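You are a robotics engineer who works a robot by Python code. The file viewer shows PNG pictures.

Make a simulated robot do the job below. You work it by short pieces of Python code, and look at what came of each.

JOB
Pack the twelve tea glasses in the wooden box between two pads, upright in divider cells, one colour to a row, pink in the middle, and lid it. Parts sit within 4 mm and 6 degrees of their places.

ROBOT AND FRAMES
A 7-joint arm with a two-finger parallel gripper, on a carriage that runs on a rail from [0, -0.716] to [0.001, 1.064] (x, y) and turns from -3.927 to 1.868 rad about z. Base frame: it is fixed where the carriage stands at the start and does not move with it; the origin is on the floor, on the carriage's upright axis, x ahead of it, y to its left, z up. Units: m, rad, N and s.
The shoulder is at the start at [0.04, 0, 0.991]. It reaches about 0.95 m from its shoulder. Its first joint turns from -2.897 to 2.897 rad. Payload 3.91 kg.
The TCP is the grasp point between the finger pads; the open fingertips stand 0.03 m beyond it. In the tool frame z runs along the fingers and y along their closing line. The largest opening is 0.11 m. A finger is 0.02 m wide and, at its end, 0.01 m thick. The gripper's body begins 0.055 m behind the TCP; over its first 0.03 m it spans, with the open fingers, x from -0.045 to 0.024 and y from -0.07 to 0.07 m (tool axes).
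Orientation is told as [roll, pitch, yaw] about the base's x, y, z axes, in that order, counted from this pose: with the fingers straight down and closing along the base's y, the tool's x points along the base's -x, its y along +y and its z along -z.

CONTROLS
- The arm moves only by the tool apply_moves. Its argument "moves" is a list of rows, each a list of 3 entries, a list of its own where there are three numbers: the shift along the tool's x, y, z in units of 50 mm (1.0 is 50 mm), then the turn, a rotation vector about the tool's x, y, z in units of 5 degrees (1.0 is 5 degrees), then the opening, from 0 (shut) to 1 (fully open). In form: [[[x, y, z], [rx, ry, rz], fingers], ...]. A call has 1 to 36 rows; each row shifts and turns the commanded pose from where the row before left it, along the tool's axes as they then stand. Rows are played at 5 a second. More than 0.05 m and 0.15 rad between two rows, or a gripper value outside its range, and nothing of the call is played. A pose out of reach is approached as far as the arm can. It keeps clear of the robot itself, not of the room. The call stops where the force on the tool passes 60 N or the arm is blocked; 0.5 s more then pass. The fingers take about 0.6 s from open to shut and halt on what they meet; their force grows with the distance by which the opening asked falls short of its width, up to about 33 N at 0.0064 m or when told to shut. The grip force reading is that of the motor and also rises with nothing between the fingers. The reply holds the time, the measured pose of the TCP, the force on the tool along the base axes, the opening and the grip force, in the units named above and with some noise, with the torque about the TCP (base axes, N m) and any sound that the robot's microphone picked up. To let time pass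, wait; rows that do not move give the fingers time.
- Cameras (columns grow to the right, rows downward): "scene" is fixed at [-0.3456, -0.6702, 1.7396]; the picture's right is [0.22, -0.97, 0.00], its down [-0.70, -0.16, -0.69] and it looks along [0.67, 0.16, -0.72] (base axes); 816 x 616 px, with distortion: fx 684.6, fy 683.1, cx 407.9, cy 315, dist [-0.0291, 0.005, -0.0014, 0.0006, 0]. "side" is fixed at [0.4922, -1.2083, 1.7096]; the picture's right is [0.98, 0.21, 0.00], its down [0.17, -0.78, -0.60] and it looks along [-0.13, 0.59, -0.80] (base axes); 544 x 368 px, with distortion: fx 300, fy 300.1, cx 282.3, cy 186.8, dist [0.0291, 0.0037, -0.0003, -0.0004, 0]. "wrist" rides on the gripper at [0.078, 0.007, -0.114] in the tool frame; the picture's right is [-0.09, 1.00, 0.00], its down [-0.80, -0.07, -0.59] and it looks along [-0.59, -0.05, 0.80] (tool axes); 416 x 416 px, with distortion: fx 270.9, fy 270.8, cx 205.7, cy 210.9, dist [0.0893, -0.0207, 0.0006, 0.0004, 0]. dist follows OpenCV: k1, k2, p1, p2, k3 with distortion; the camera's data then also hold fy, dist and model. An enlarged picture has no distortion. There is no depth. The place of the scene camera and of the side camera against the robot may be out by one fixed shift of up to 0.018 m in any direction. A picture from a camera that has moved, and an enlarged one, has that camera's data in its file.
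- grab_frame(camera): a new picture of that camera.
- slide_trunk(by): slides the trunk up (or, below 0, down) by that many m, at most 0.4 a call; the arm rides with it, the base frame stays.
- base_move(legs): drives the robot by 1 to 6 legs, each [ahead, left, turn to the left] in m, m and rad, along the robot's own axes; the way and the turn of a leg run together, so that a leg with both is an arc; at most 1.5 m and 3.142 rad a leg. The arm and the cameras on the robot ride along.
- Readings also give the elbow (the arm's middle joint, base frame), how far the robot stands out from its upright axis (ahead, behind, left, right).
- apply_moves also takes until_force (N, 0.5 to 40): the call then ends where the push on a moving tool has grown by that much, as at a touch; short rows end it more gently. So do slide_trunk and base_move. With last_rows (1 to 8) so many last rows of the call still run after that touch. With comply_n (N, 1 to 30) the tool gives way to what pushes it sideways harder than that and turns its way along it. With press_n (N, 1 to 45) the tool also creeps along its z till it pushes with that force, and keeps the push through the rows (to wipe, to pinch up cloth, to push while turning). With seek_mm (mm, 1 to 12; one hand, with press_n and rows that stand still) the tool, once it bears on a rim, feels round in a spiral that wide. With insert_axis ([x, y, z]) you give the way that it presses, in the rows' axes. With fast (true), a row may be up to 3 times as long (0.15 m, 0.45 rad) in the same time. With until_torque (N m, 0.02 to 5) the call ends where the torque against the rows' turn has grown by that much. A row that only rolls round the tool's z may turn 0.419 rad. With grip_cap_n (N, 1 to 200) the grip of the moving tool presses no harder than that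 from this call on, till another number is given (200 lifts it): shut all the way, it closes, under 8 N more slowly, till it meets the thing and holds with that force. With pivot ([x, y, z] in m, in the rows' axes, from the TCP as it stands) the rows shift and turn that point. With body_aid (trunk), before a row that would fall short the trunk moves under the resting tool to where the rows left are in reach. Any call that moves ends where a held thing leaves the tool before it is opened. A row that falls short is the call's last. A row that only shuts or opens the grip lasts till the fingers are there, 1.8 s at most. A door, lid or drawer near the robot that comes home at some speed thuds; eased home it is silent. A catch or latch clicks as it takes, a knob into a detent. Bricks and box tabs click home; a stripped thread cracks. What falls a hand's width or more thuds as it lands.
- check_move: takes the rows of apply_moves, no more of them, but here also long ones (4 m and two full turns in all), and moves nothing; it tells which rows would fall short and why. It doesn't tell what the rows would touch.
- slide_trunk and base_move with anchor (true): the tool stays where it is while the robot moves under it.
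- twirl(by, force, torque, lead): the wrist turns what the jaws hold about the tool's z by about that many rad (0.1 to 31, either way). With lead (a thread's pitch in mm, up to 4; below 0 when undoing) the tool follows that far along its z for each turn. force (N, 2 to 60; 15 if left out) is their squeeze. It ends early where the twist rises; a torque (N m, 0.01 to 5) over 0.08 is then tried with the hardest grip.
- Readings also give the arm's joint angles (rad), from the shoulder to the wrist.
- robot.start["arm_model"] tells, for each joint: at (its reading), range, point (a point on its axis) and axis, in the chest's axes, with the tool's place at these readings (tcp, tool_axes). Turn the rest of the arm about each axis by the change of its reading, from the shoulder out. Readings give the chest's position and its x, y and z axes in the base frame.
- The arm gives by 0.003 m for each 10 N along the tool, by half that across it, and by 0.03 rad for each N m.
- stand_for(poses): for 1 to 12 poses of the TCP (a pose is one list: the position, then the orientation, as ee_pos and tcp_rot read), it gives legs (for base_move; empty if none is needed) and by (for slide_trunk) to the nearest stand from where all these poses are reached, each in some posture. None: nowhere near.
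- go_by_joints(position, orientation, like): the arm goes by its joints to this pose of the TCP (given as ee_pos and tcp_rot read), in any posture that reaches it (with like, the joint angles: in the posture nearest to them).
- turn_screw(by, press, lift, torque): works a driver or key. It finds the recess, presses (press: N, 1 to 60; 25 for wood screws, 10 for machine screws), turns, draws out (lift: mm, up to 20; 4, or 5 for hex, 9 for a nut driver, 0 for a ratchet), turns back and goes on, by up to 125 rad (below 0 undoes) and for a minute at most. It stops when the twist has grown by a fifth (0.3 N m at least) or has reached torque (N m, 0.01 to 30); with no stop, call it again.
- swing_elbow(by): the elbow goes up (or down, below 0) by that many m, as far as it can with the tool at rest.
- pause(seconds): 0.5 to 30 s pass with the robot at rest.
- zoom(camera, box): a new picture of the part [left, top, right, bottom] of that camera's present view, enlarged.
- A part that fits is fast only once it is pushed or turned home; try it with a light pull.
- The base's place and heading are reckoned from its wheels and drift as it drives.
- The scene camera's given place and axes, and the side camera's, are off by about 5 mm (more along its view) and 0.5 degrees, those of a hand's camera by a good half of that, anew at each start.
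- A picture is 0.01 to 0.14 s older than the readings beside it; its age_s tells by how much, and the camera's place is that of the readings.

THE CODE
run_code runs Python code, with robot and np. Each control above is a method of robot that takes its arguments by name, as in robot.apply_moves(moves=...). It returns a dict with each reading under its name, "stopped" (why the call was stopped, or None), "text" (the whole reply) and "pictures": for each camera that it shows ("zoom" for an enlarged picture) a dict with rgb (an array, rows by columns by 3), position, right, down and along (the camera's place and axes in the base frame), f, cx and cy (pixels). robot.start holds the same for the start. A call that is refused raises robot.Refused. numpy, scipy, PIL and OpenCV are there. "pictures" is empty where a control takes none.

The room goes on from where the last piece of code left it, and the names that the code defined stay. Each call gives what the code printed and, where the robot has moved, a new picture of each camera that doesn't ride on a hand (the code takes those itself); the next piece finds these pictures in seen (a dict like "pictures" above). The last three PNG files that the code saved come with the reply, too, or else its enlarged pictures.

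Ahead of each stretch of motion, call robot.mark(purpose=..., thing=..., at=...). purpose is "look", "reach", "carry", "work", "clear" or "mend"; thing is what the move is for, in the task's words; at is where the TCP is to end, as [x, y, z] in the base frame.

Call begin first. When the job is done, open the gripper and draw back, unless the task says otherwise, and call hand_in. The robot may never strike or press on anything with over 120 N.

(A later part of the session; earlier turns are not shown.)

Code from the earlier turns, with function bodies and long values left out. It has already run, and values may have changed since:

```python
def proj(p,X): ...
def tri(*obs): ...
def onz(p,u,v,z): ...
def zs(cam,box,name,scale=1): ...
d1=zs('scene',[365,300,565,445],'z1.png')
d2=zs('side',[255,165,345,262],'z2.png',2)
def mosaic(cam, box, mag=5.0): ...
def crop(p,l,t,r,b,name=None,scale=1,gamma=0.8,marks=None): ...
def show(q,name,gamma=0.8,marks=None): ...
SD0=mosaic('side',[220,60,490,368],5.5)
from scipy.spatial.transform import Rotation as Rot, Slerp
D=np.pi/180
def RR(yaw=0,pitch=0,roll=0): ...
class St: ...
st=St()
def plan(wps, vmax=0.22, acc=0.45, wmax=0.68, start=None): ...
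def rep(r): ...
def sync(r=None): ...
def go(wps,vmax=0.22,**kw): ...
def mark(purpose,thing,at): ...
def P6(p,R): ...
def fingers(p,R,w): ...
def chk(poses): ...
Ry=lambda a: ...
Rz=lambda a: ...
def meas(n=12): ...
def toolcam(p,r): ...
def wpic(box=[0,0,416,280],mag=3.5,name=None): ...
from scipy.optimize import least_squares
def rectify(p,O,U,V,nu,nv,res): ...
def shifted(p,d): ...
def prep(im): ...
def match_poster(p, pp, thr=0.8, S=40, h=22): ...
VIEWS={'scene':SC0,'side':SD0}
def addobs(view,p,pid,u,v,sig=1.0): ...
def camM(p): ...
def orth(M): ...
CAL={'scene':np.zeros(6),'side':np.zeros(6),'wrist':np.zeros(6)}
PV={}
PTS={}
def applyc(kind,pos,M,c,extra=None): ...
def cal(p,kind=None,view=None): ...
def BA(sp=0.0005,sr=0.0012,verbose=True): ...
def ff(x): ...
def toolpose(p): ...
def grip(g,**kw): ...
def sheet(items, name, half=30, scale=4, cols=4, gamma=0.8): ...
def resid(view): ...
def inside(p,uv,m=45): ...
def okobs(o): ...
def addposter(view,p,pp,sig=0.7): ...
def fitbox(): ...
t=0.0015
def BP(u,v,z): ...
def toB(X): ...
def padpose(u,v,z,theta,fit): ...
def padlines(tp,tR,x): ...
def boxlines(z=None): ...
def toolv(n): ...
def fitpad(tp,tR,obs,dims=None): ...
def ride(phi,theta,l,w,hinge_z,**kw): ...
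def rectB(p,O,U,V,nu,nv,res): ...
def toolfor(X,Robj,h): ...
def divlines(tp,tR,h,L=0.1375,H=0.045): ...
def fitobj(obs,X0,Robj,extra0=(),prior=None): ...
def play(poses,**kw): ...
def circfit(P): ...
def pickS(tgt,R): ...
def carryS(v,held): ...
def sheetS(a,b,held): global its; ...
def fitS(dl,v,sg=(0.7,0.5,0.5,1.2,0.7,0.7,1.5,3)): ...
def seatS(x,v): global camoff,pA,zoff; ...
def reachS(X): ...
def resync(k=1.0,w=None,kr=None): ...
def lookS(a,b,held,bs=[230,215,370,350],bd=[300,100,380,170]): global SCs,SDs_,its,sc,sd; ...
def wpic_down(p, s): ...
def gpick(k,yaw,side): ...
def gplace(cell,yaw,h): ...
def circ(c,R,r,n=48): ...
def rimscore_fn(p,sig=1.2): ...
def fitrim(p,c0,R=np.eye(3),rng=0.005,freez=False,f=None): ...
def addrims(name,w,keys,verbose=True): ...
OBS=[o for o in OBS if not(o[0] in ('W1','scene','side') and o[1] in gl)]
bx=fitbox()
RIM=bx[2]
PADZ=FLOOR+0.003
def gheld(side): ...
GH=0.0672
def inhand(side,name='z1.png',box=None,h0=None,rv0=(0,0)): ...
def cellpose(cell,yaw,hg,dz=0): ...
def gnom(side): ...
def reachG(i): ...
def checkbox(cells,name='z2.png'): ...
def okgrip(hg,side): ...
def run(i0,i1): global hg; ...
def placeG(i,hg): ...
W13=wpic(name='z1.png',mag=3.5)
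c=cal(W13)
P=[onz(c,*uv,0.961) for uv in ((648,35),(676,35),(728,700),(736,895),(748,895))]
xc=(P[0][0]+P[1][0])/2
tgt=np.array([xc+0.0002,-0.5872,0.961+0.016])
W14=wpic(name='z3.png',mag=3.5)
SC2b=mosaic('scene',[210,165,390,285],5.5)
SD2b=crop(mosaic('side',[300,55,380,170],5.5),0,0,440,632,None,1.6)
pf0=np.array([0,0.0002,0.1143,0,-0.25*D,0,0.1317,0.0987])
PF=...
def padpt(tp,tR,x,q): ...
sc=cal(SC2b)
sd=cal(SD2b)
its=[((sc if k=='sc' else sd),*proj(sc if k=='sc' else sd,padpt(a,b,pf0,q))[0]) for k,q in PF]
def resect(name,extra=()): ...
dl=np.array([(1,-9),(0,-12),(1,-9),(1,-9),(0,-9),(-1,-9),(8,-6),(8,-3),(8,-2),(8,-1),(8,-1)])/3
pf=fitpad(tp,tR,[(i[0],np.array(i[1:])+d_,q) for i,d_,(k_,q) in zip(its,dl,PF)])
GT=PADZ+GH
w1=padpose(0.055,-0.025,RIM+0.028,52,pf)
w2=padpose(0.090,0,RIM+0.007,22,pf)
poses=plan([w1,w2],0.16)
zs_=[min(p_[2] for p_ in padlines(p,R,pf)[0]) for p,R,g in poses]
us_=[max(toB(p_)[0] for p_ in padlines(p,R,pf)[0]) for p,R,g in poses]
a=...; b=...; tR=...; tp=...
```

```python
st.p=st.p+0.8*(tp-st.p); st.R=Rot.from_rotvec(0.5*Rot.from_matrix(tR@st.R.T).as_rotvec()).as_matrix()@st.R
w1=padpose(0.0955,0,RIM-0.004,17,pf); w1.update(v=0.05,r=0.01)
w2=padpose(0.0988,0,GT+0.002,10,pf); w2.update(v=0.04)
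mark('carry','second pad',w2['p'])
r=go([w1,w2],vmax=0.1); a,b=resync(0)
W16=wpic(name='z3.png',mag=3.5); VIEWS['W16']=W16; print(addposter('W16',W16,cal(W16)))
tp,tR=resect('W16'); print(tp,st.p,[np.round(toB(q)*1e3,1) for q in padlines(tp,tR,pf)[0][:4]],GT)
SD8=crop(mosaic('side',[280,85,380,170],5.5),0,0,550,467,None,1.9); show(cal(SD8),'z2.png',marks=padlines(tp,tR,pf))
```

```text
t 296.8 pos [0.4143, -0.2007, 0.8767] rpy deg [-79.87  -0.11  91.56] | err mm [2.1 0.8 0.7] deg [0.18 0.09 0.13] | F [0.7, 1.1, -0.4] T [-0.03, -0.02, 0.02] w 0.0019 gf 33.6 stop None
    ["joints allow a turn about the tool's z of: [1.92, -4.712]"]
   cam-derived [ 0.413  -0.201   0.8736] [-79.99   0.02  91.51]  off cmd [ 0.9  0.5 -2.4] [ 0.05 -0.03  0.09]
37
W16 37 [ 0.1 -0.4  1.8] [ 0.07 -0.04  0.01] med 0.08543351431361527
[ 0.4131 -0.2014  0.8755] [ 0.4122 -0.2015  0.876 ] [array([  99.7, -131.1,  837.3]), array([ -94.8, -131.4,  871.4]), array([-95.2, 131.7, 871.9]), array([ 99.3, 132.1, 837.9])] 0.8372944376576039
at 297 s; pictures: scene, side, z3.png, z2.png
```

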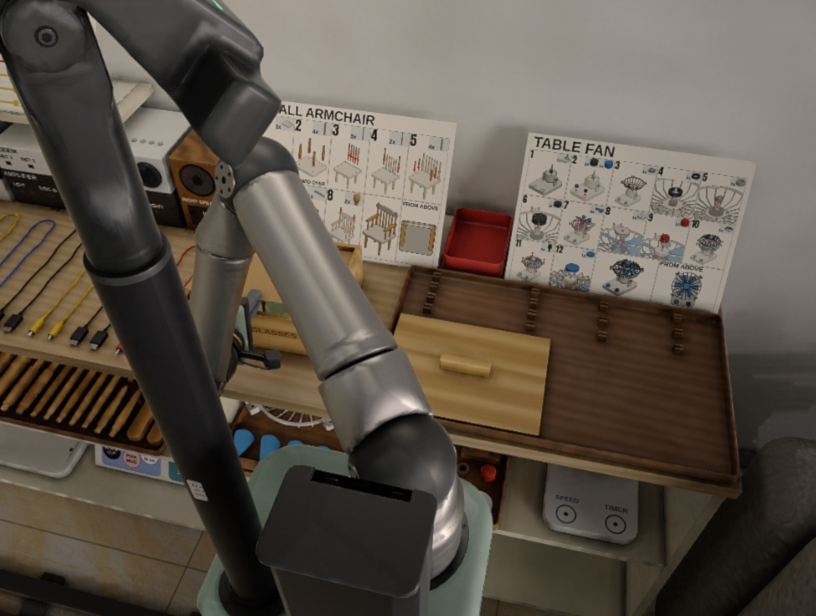

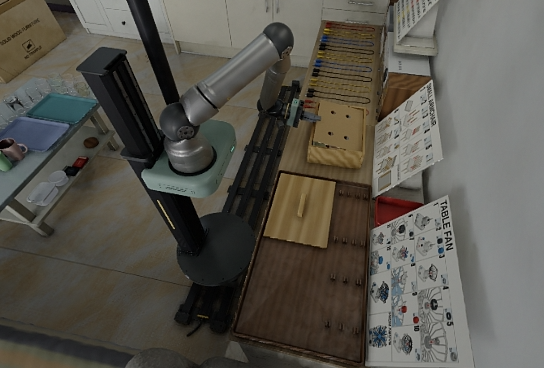

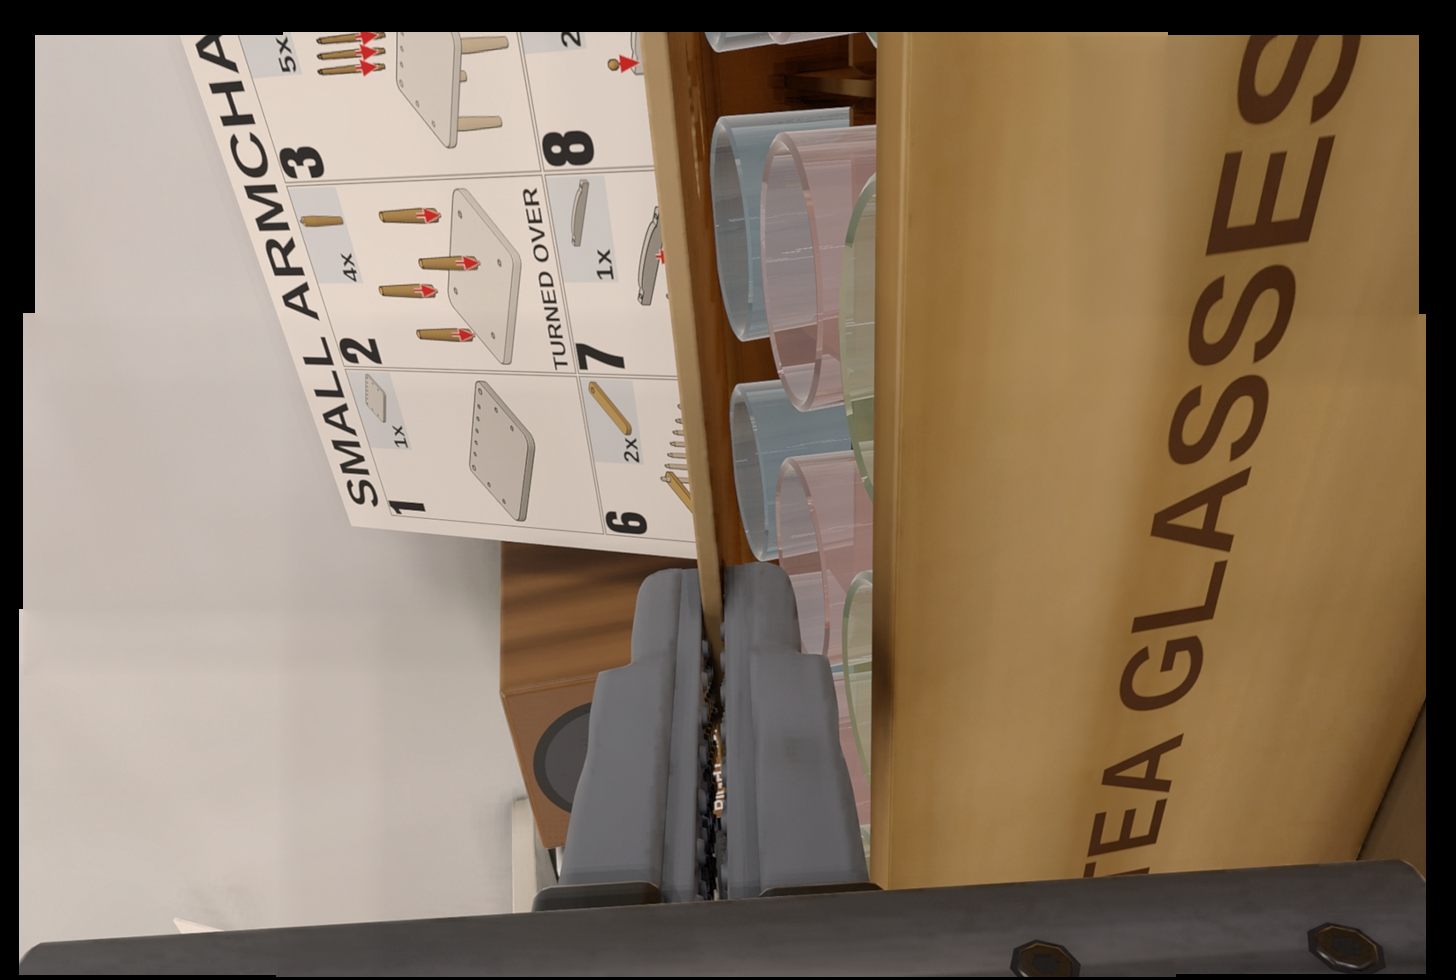

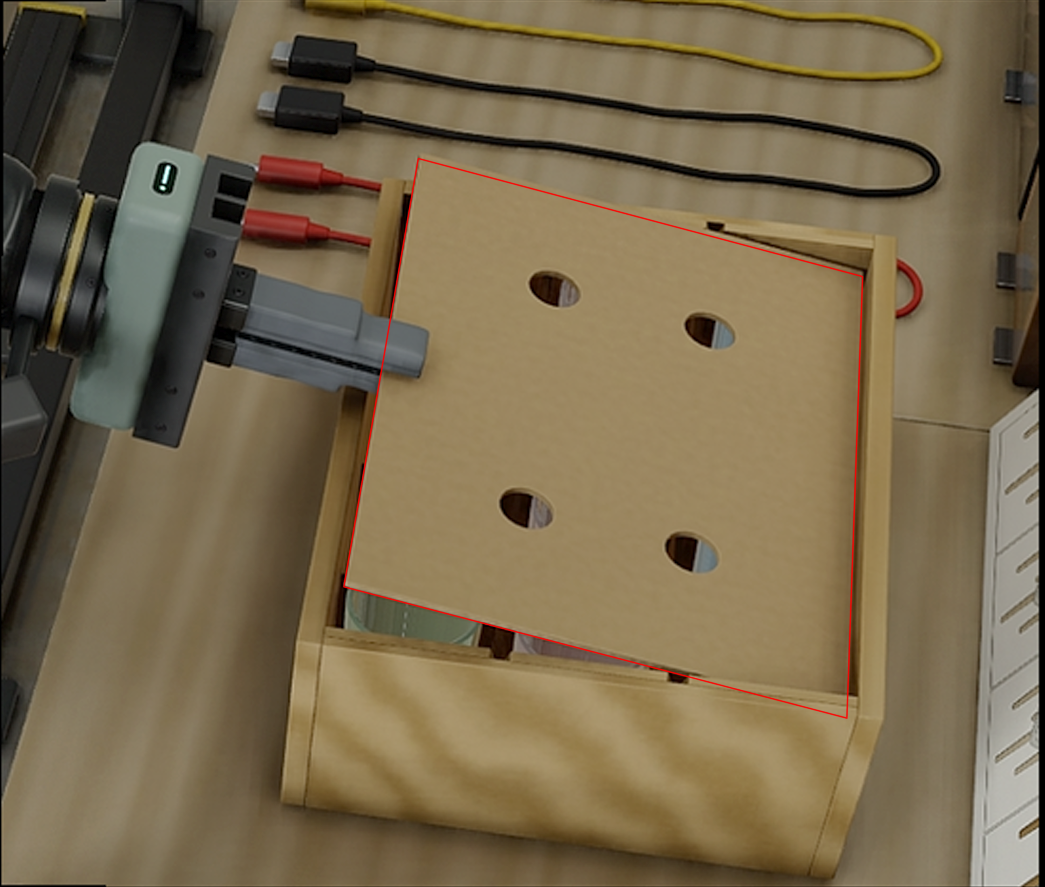

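```python
st.p=st.p+0.7*(tp-st.p)
def ride2(phi,l,w,ez,eu=-0.0950,**kw):
    R=Rz(bx[3])@Ry(-(90-phi))@RR(90); E=BP(eu,0.0003,ez)
    return dict(p=E-R@np.array([0,0.0002+w/2,0.0294-l]),R=R,g=w,**kw)
wps=[ride2(17,.014,.012,0.872,r=0.01,v=0.06),ride2(35,.014,.028,0.8718,r=0.01,v=0.12),ride2(55,.012,.034,0.871,r=0.01,v=0.12),ride2(68,.007,.036,0.8685,eu=-0.0953,r=0.004,v=0.08),ride2(73,.003,.036,0.865,eu=-0.0958,r=0.002,v=0.04)]
for w in wps: print(toB(w['p']))
print(toB(st.p))
last=wps[-1]
wps+=[dict(p=last['p']+[-0.003,0,0.012],v=0.04,r=0.005),dict(p=BP(-0.088,-0.04,0.925),R=RR(90.5),g=0.036)]
mark('carry','second pad',last['p'])
r=go(wps,vmax=0.2); a,b=resync(0)
W17=wpic(name='z3.png',mag=3)
pl=[np.array([BP(i*0.0987,j*0.1316,GT+0.003) for i,j in ((1,1),(1,-1),(-1,-1),(-1,1),(1,1))])]+[circ(BP(i*.0335,j*.067,GT+0.003),np.eye(3),0.011) for i in (1,-1) for j in (1,-1)]
SD9=crop(mosaic('side',[295,95,380,170],5.5),0,0,467,412,None,2.1); show(cal(SD9),'z2.png',marks=pl)
S=cal(mosaic('scene',[185,220,370,345],5.5)); show(S,'z1.png',marks=pl)
```

```text
[-0.1079  0.0003  0.8824]
[-0.0995  0.0003  0.8923]
[-0.0909  0.0003  0.8951]
[-0.0868  0.0003  0.8961]
[-0.0861  0.0003  0.8956]
[-0.1101  0.0003  0.8756]
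t 302.9 pos [0.4373, -0.2406, 0.9258] rpy deg [-0.06 -0.11 90.24] | err mm [1.2 0.5 0.8] deg [ 0.11 -0.06 -0.26] | F [-0.6, -0.6, 0.4] T [-0.01, 0.02, 0.02] w 0.0359 gf 0.1 stop None
    ["joints allow a turn about the tool's z of: [4.712, -2.967]"]
   cam-derived [ 0.436  -0.2402  0.9267] [-0.14 -0.15 90.38]  off cmd [-0.1  0.9  1.7] [ 0.15 -0.14 -0.12]
at 303 s; pictures: scene, side, z3.png, z2.png, z1.png
```

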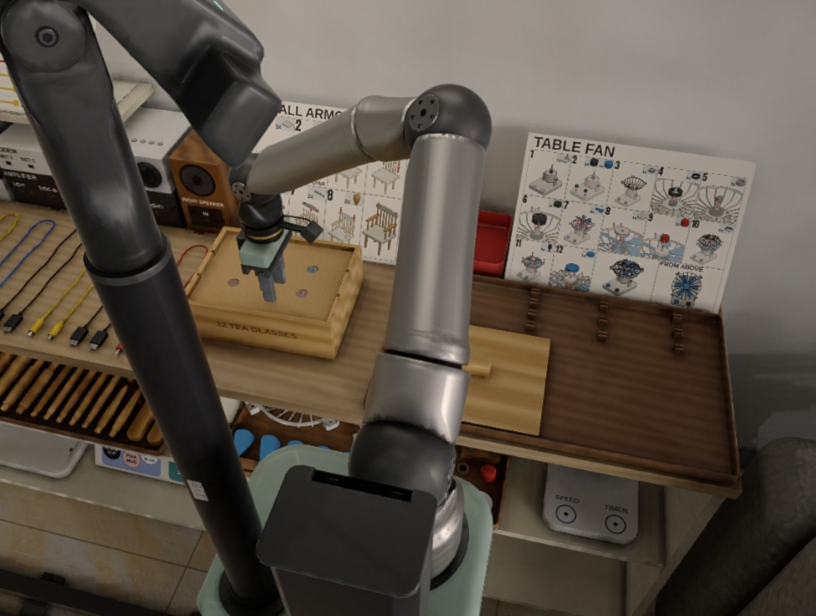

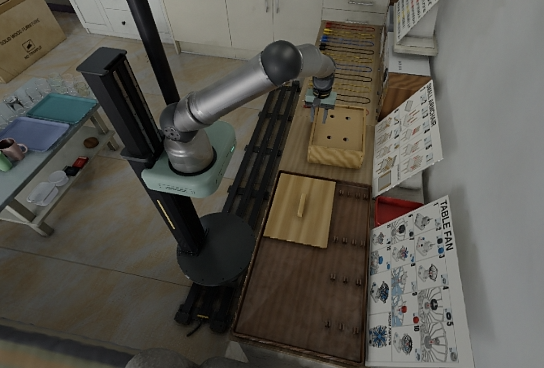

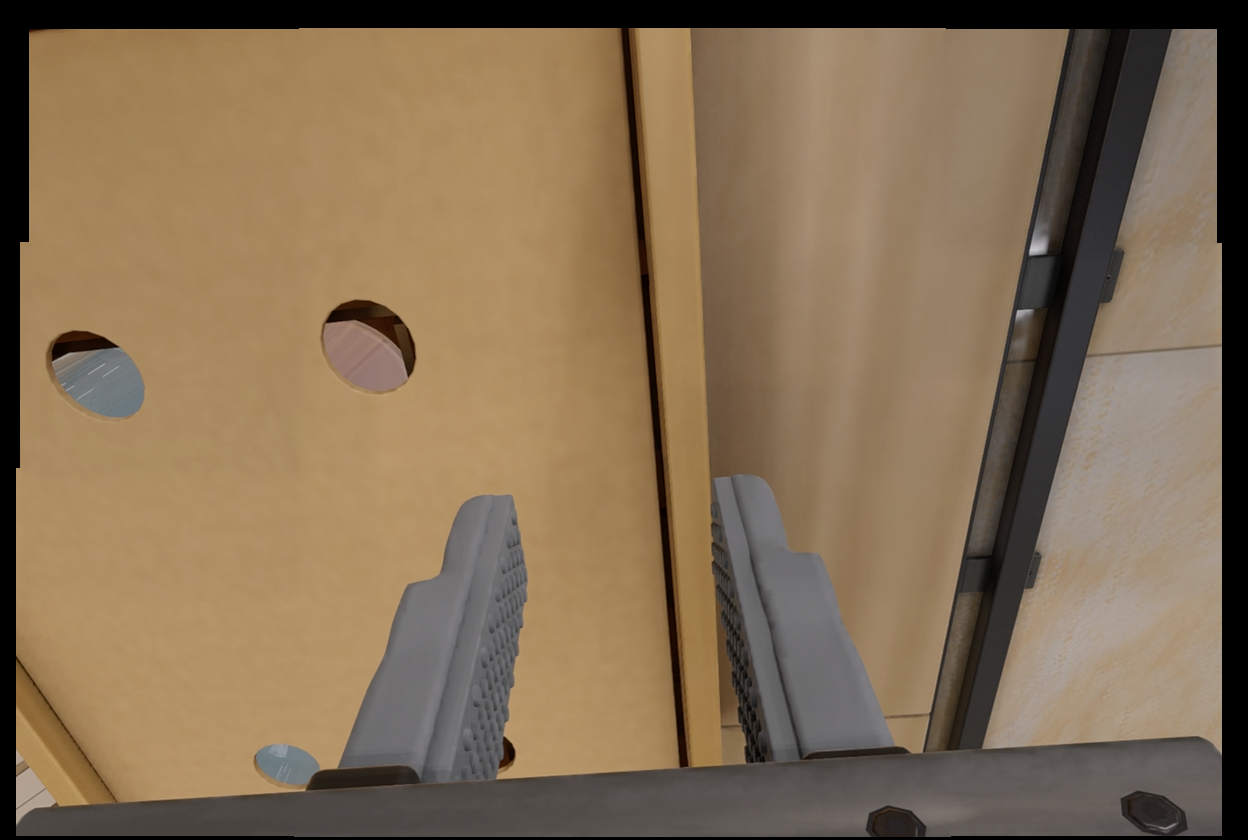

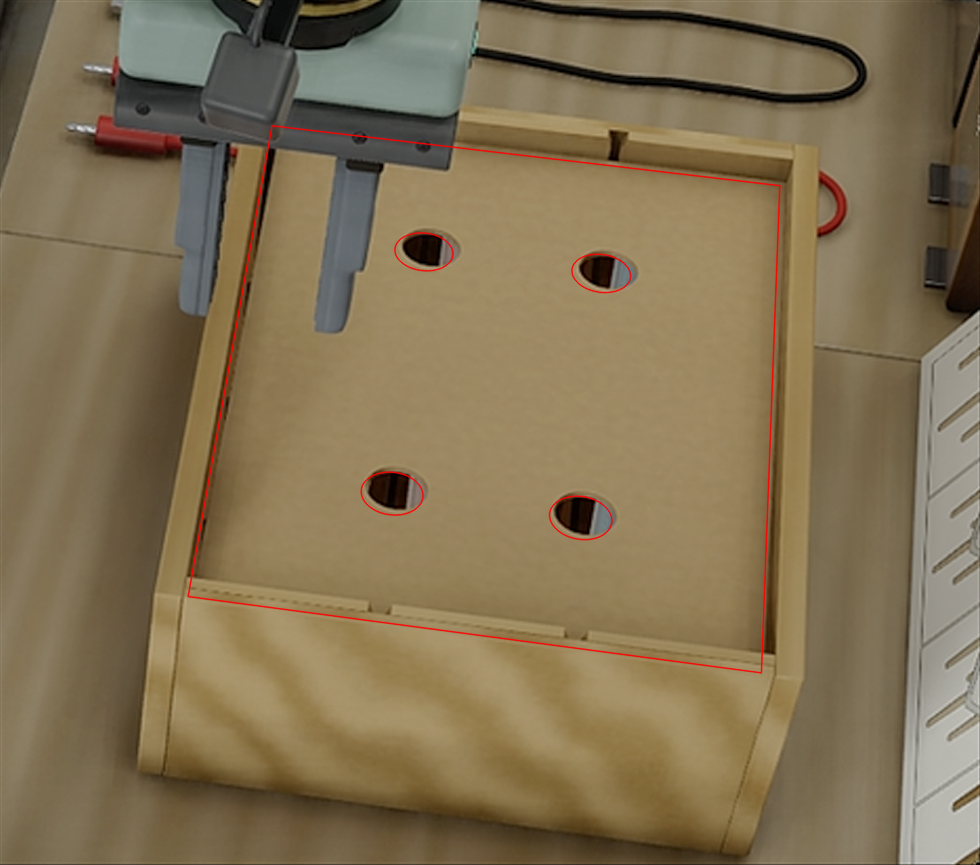

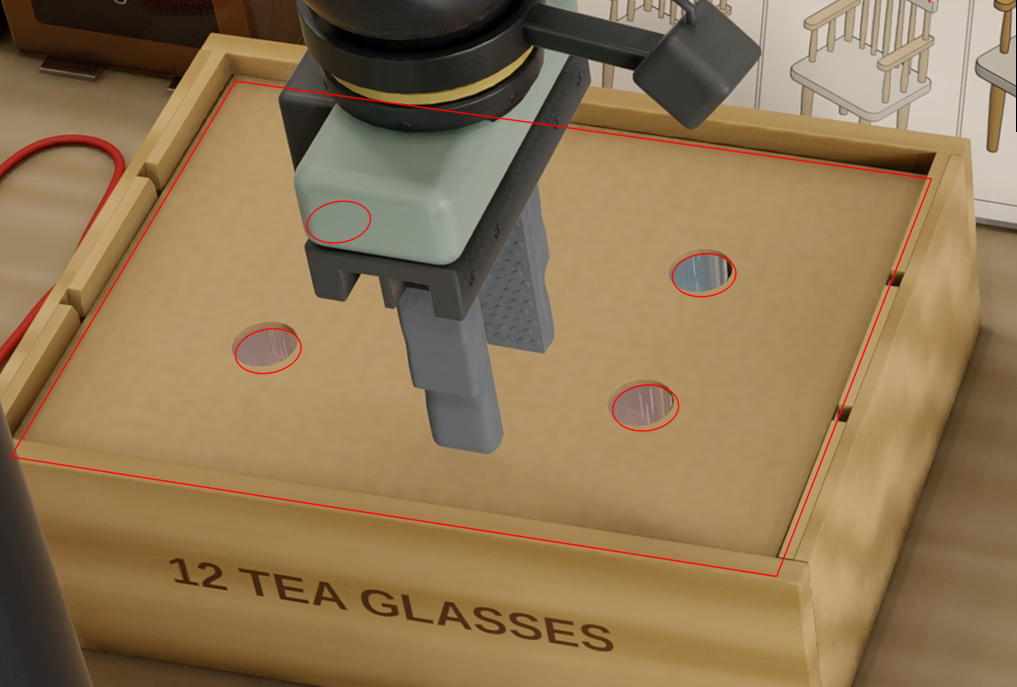

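```python
sd=cal(SD9); sc=S
for a_,b_ in (((266,345),(430,246.5)),((641,403.5),(396.5,487)),((703,271.5),(585.5,512.5))):
    X,e=tri((sc,*a_),(sd,*b_)); print('hole',np.round(toB(X)*1e3,1),e,'expected z',round((GT+0.003)*1e3,1))
LP={k:v for k,v in PTS.items() if isinstance(k,str) and k.startswith('lid')}; print(LP)
LC=np.mean(list(LP.values()),0); ev=(LP['lid far-left']+LP['lid near-left']-LP['lid far-right']-LP['lid near-right'])/2; eu=(LP['lid far-left']-LP['lid near-left']+LP['lid far-right']-LP['lid near-right'])/2
print(LC,eu,ev,np.arctan2(-ev[0],ev[1])/D,np.arctan2(eu[1],eu[0])/D)
print(tri((cal(d1,'scene'),313,229),(cal(d2,'side'),590,221)),tri((cal(d1,'scene'),513,264),(cal(d2,'side'),560,372)))
q=crop(cal(SD0),200,620,620,1060,'z1.png',2.2)
zs('side',[290,190,315,225],'z2.png',2); zs('scene',[520,395,560,445],'z3.png')
```

```text
hole [-31.5  68.5 841.2] [0.0004, 0.0004] expected z 840.3
hole [-32.3 -65.  841. ] [0.0004, 0.0004] expected z 840.3
hole [ 34.8 -66.1 841.2] [0.0007, 0.0007] expected z 840.3
{'lid far-left': array([ 0.5468, -0.4398,  0.7755]), 'lid far-right': array([ 0.5467, -0.7275,  0.7759]), 'lid near-left': array([ 0.3262, -0.4411,  0.7759]), 'lid near-right': array([ 0.3267, -0.7282,  0.7755])}
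[ 0.4366 -0.5842  0.7757] [0.2203 0.0009 0.    ] [-0.0002  0.2874  0.    ] 0.03084683874841679 0.24422853423333118
(array([ 0.4433, -0.5402,  0.8002]), [0.0005, 0.0005]) (array([ 0.4439, -0.6282,  0.8005]), [0.0006, 0.0006])
at 303 s; pictures: z1.png, z2.png, z3.png
```

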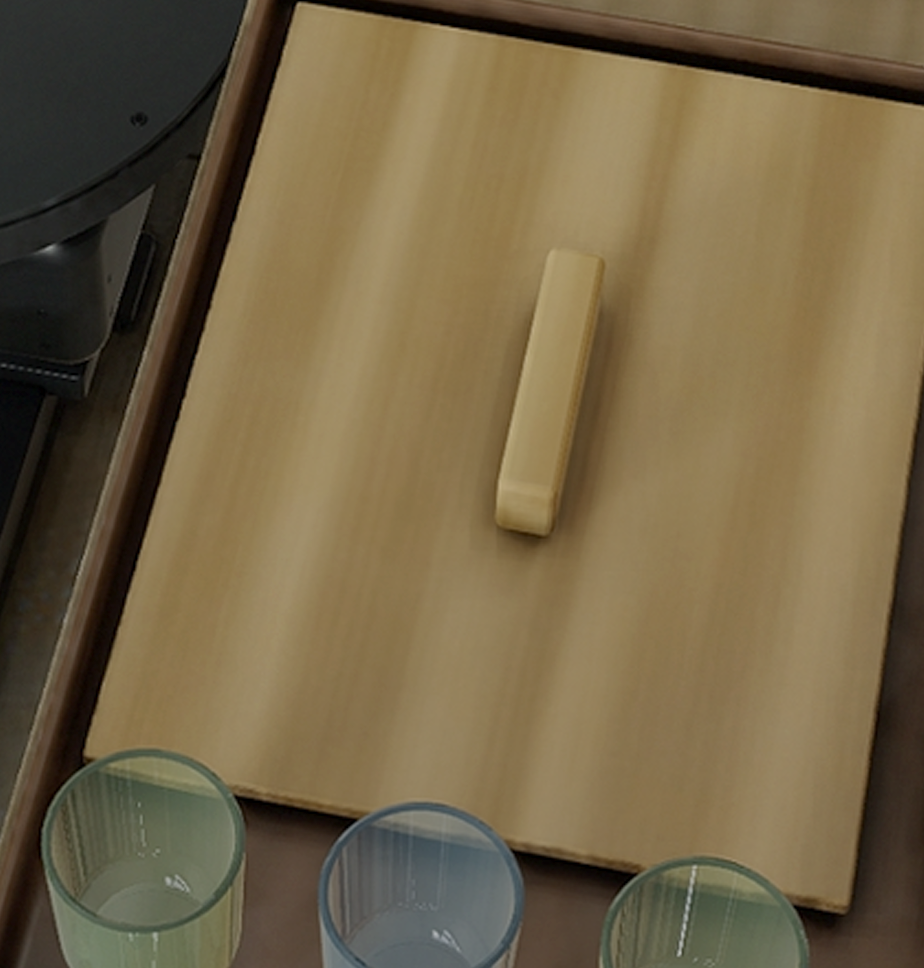

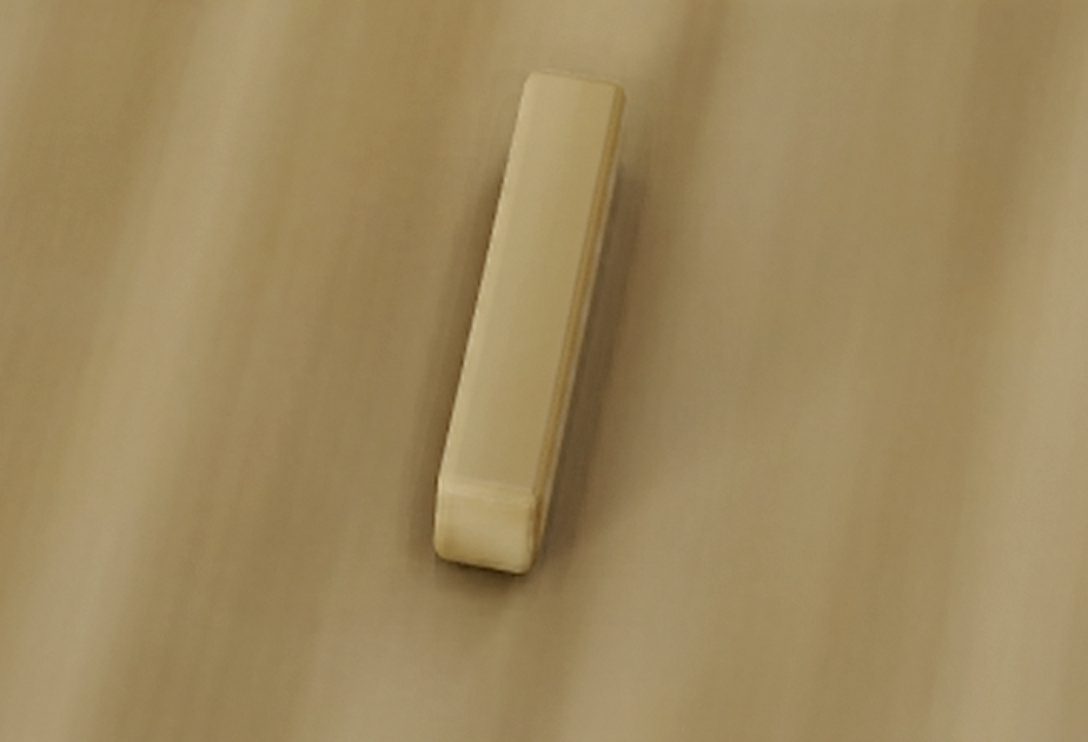

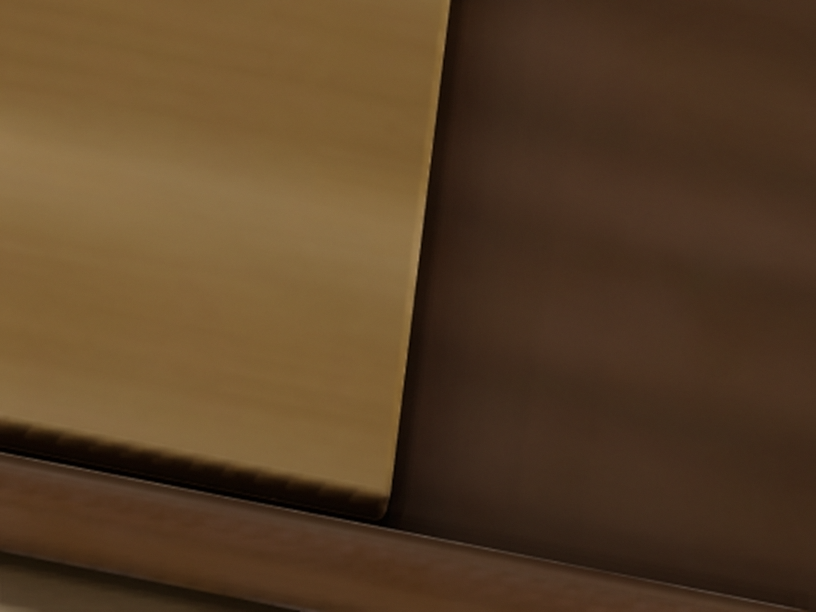

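```python
resync(0.4,kr=0.15)
tgt=np.array([LC[0]+0.0002,LC[1],0.8104]); RLid=RR(90.1)
mark('reach','lid',tgt)
r=go([dict(p=[0.437,-0.42,0.915],R=RLid,r=0.08),dict(p=tgt+[0,0,0.05],r=0.025),dict(p=tgt,v=0.07,g=0.032)])
r=grip(0)
a,b=resync(0.3,kr=0.1)
W18=wpic(name='z3.png',mag=3)
```

```text
cam-derived [ 0.436  -0.2402  0.9267] [-0.14 -0.15 90.38]  off cmd [-0.1  0.9  1.7] [ 0.15 -0.14 -0.12]
t 306.3 pos [0.4382, -0.5849, 0.8094] rpy deg [ 0.11 -0.11 90.07] | err mm [ 1.4 -0.7 -1. ] deg [ 0.11  0.11 -0.03] | F [0.3, 0.5, -0.3] T [0.03, -0.01, -0.04] w 0.0318 gf 0.1 stop None
    ["joints allow a turn about the tool's z of: [5.76, -2.443]"]
t 306.8 pos [0.4379, -0.5849, 0.8094] rpy deg [ 0.11 -0.11 90.07] | err mm [ 1.1 -0.7 -1. ] deg [ 0.11  0.11 -0.03] | F [-0.6, -0.2, 1.2] T [0.1, 0.12, 0.07] w 0.0179 gf 33.1 stop None
    ['mean force: [-0.27, 0.16, 0.24]', "joints allow a turn about the tool's z of: [5.76, -2.443]"]
   cam-derived [ 0.4371 -0.5846  0.8092] [-0.04 -0.03 90.02]  off cmd [ 0.3 -0.4 -1.2] [ 0.03 -0.04 -0.08]
at 307 s; pictures: scene, side, z3.png
```

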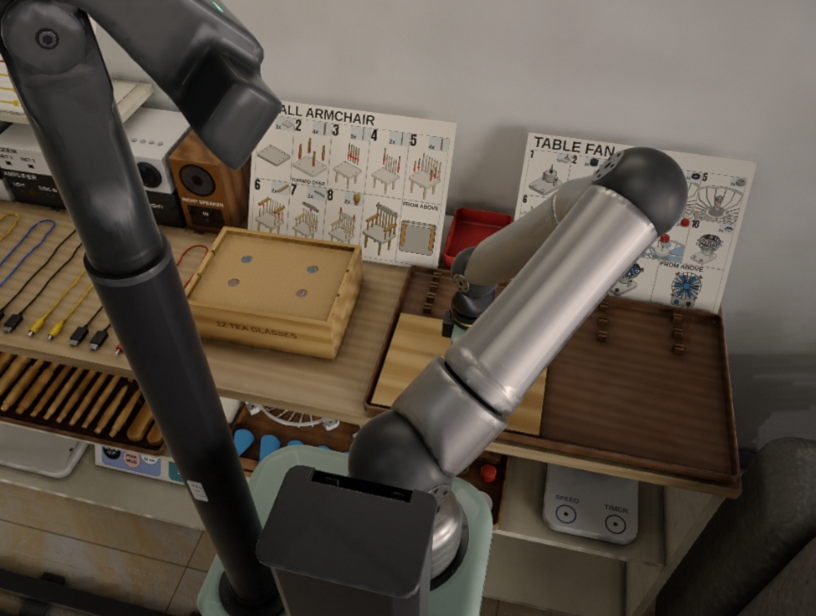

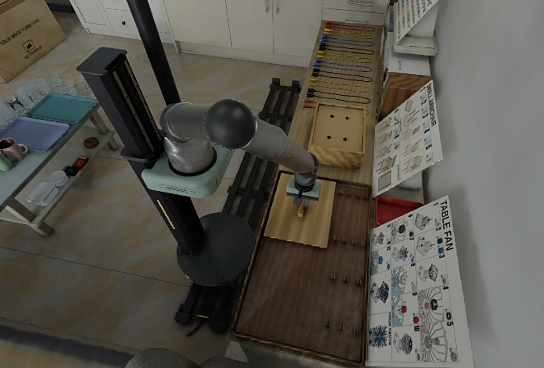

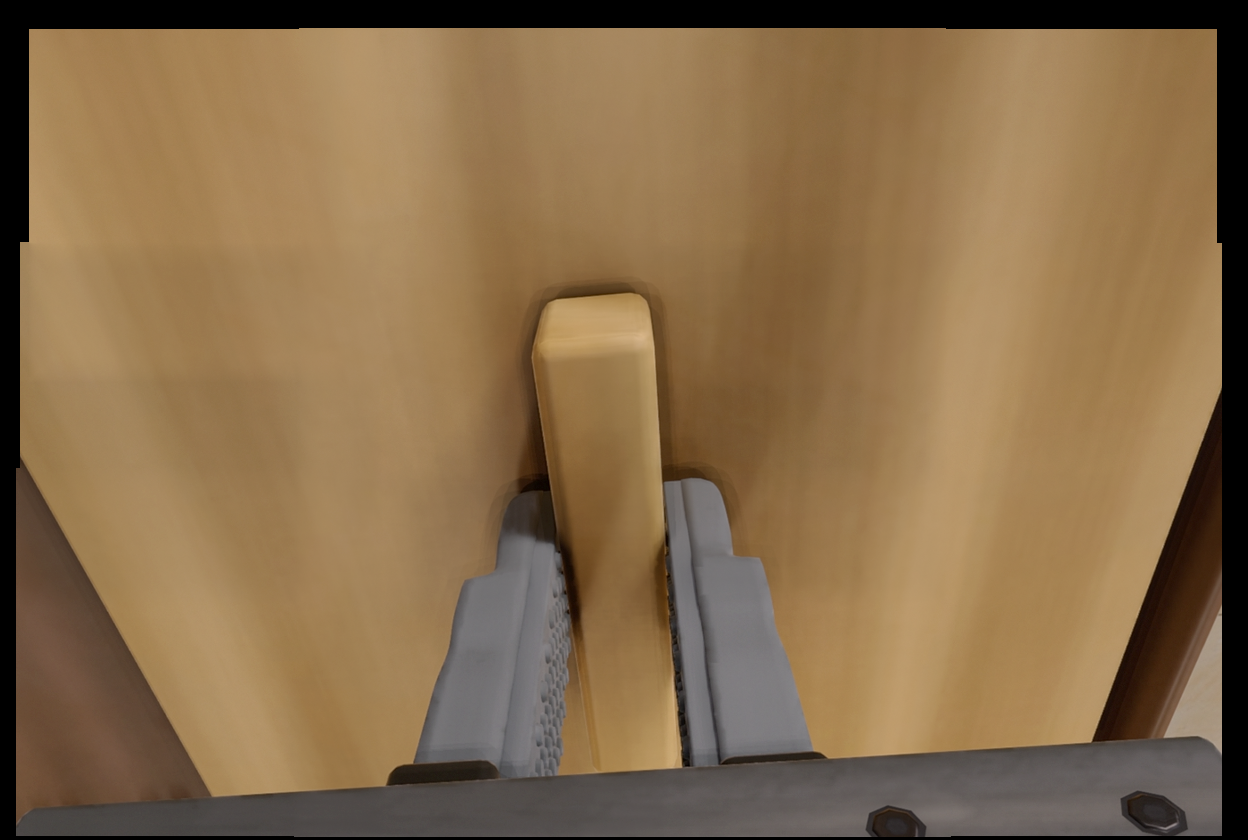

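```python
TRAY=0.7648
hl=dict(p=b.T@(np.array([a[0]-0.0002,LC[1],TRAY])-a),R=Rot.from_rotvec([0,0,0]).as_matrix()); print(hl['p'])
w=toolfor(BP(0,0,RIM+0.006),RR(90+bx[3]),hl); mark('carry','lid',w['p']); p=st.p.copy()
r=go([dict(p=p+[0,0,0.02],v=0.07,r=0.005),dict(p=p+[0.003,0.01,0.112],r=0.035),dict(p=w['p']+[0,-0.005,0.018],R=w['R'],r=0.014),dict(v=0.04,**w)],vmax=0.18)
a,b=resync(0)
SL=mosaic('scene',[175,205,380,365],5.5); sc=cal(SL); SDL=crop(mosaic('side',[295,92,380,172],5.5),0,0,467,440,None,2.1); sd=cal(SDL)
def lidpts(c,R,dz=0.0112): return np.array([c+R@[i*0.1437,j*0.1101,-dz] for i,j in ((1,1),(1,-1),(-1,-1),(-1,1),(1,1))])
L=lidpts(a+b@hl['p'],b); show(sc,'z2.png',marks=[L]); show(sd,'z3.png',marks=[L])
its=[(p_,*proj(p_,q)[0]) for p_ in (sc,sd) for q in L[:4]]; sheet(its,'z1.png',half=35,scale=4,cols=4)
```

```text
[-0.0004  0.0002  0.0444]
t 310.9 pos [0.5253, -0.199, 0.9024] rpy deg [ 0.34  0.06 91.79] | err mm [ 2.2 -0.1  0.4] deg [-0.07  0.34  0.12] | F [-0.5, 0.5, -3.9] T [-0.02, -0.02, 0.01] w 0.0179 gf 32.8 stop None
    ["joints allow a turn about the tool's z of: [4.538, -2.793]"]
   cam-derived [ 0.5245 -0.1983  0.9029] [ 0.2  -0.02 91.89]  off cmd [1.3 0.7 0.9] [0.01 0.2  0.22]
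at 311 s; pictures: scene, side, z2.png, z3.png, z1.png
```

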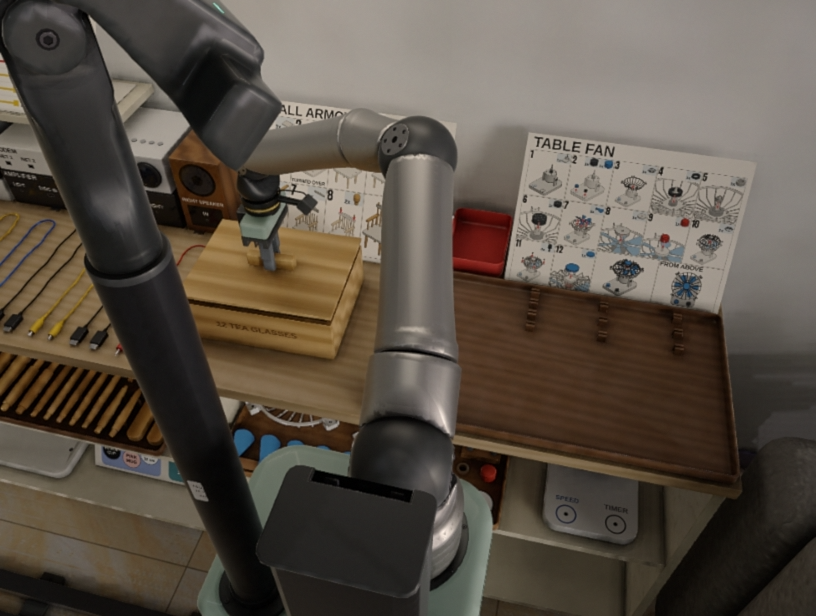

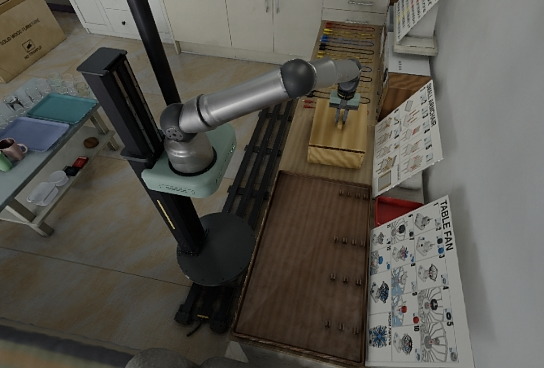

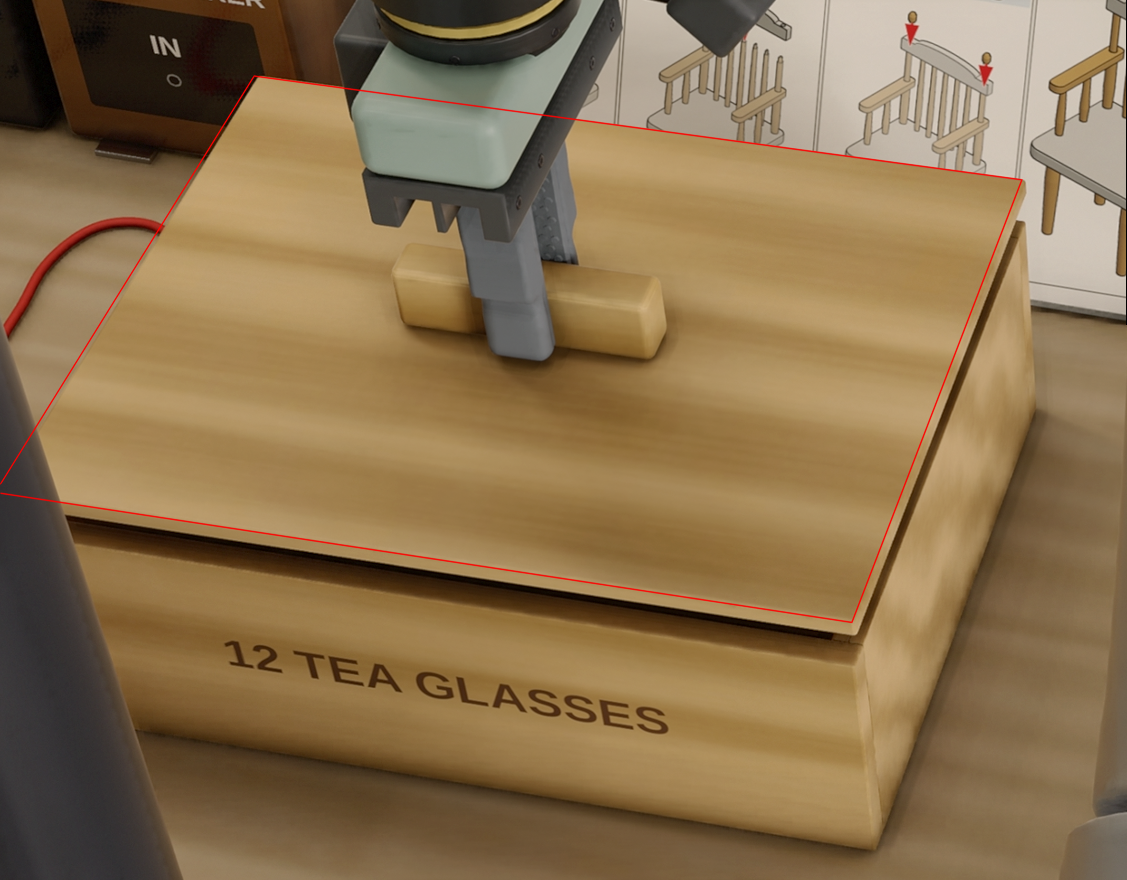

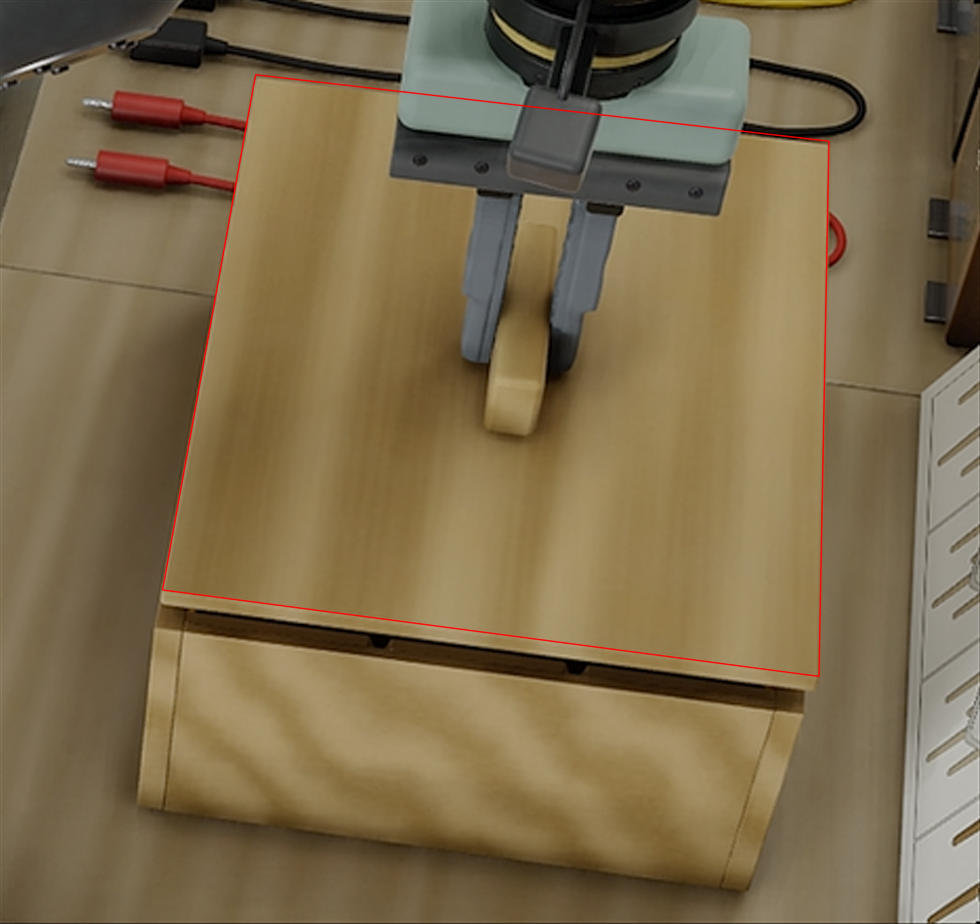

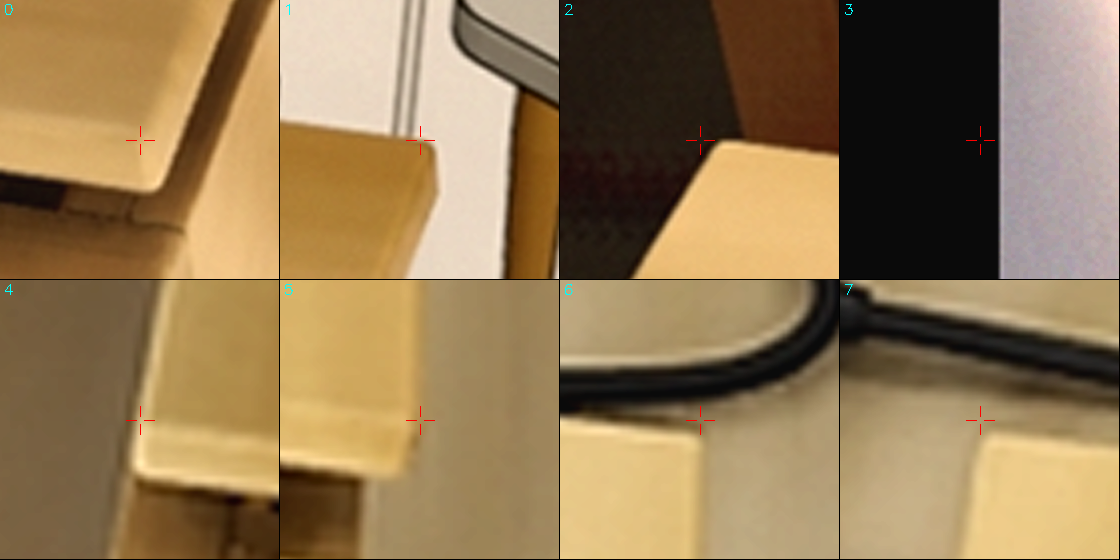

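```python
def U(i,d): return np.array(its[i][1:])+np.array(d)/4
obs=[(sc,U(0,(20,55)),lambda e:(e[0],e[1],e[2]),0.7),(sc,U(1,(13,1)),lambda e:(e[0],-e[1],0),0.7),(sc,U(1,(19,52)),lambda e:(e[0],-e[1],e[2]),(0.7,1.5)),(sc,U(2,(18,0)),lambda e:(-e[0],-e[1],0),0.7),
 (sd,U(4,(-9,58)),lambda e:(e[0],e[1],e[2]),0.8),(sd,U(5,(-15,56)),lambda e:(e[0],-e[1],e[2]),0.8),(sd,U(6,(2,14)),lambda e:(-e[0],-e[1],0),0.8),(sd,U(7,(1,12)),lambda e:(-e[0],e[1],0),0.8)]
x=fitobj(obs,BP(0,0,RIM+0.018),RR(90+bx[3]),(0.1435,0.110,0.006))
print('box outer half',bx[4:6],'rim',RIM)
for k,v in PTS.items():
    if isinstance(k,str) and k.startswith('B '): print(k,np.round(toB(v)*1e3,1))
```

```text
box coords [  1.3  -0.7 869.5] rot [-0.04  0.1   0.15] extra [143.6 110.1   5.6] sd [0.14 0.2  0.28] [0.09 0.09 0.05] res [-0.4 -0.2  0.7 -0.1 -0.5 -0.3  0.2  0.4  0.1  0.1 -0.2  0.5  0.2 -0.7 -0.3  0.3]
box outer half [0.1099 0.1429] rim 0.8515944376576039
B far-right outer [ 109.9 -143.3  851.4]
B far-right inner [ 100.1 -133.4  851.8]
B near-right outer [-110.  -143.1  851.4]
B near-right inner [-100.5 -133.2  851.1]
B near-left outer [-109.7  142.1  852.6]
B far-left outer [110.  143.2 851.9]
B far-left inner [100.8 134.1 851.1]
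at 311 s; pictures: none, as the robot has not moved
```

```python
cur=toB(x[:3]); d=Rz(bx[3])@np.array([-cur[0],0.0001-cur[1],0]); pA=st.p+d; ztop=st.p[2]-cur[2]; camoff=(a[2]+st.last['ee_pos'][2])/2-cur[2]
Rn=Rot.from_rotvec([0,-x[4]*0.7,-x[5]]).as_matrix()@st.R
mark('carry','lid',[pA[0],pA[1],RIM+0.0058+ztop])
r=go([dict(p=pA+[0,0,-0.003],R=Rn,r=0.001,v=0.015),dict(p=[pA[0],pA[1],RIM+0.0058-0.004+ztop],v=0.012)],until_force=8)
a,b=resync(0); print('lid top z',(a[2]+r['ee_pos'][2])/2-camoff,'seated would be',RIM+0.0058)
def looklid():
    global sc,sd,its
    sc=cal(mosaic('scene',[175,205,380,365],5.5)); sd=cal(crop(mosaic('side',[295,92,380,172],5.5),0,0,467,440,None,2.1))
    L=lidpts(BP(0,0,RIM+0.0058),RR(90+bx[3]),0); show(sc,'z2.png'); show(sd,'z3.png')
    its=[(p_,*proj(p_,q)[0]) for p_ in (sc,sd) for q in L[:4]]; sheet(its,'z1.png',half=35,scale=4,cols=4)
looklid()
```

```text
t 312.9 pos [0.5241, -0.1975, 0.8915] rpy deg [ 0.   -0.11 91.79] | err mm [2.3 0.7 0. ] deg [0.11 0.08 0.27] | F [-0.4, 0.4, -2.8] T [0.12, -0.07, 0.0] w 0.0179 gf 33.5 stop stopped in row 7: the force on the tool changed by as much as was asked; the commanded pose now lies on the row's line, as far along as the tool got
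    ["joints allow a turn about the tool's z of: [4.538, -2.793]", "stopped in row 7: the force on the tool changed by as much as was asked; the commanded pose now lies on the row's line, as far along as the tool got"]
   cam-derived [ 0.5227 -0.1991  0.8917] [-0.08 -0.15 91.76]  off cmd [ 0.9 -0.9  0.2] [ 0.15 -0.    0.24]
lid top z 0.8584708007314013 seated would be 0.8573944376576039
at 313 s; pictures: scene, side, z2.png, z3.png, z1.png
```

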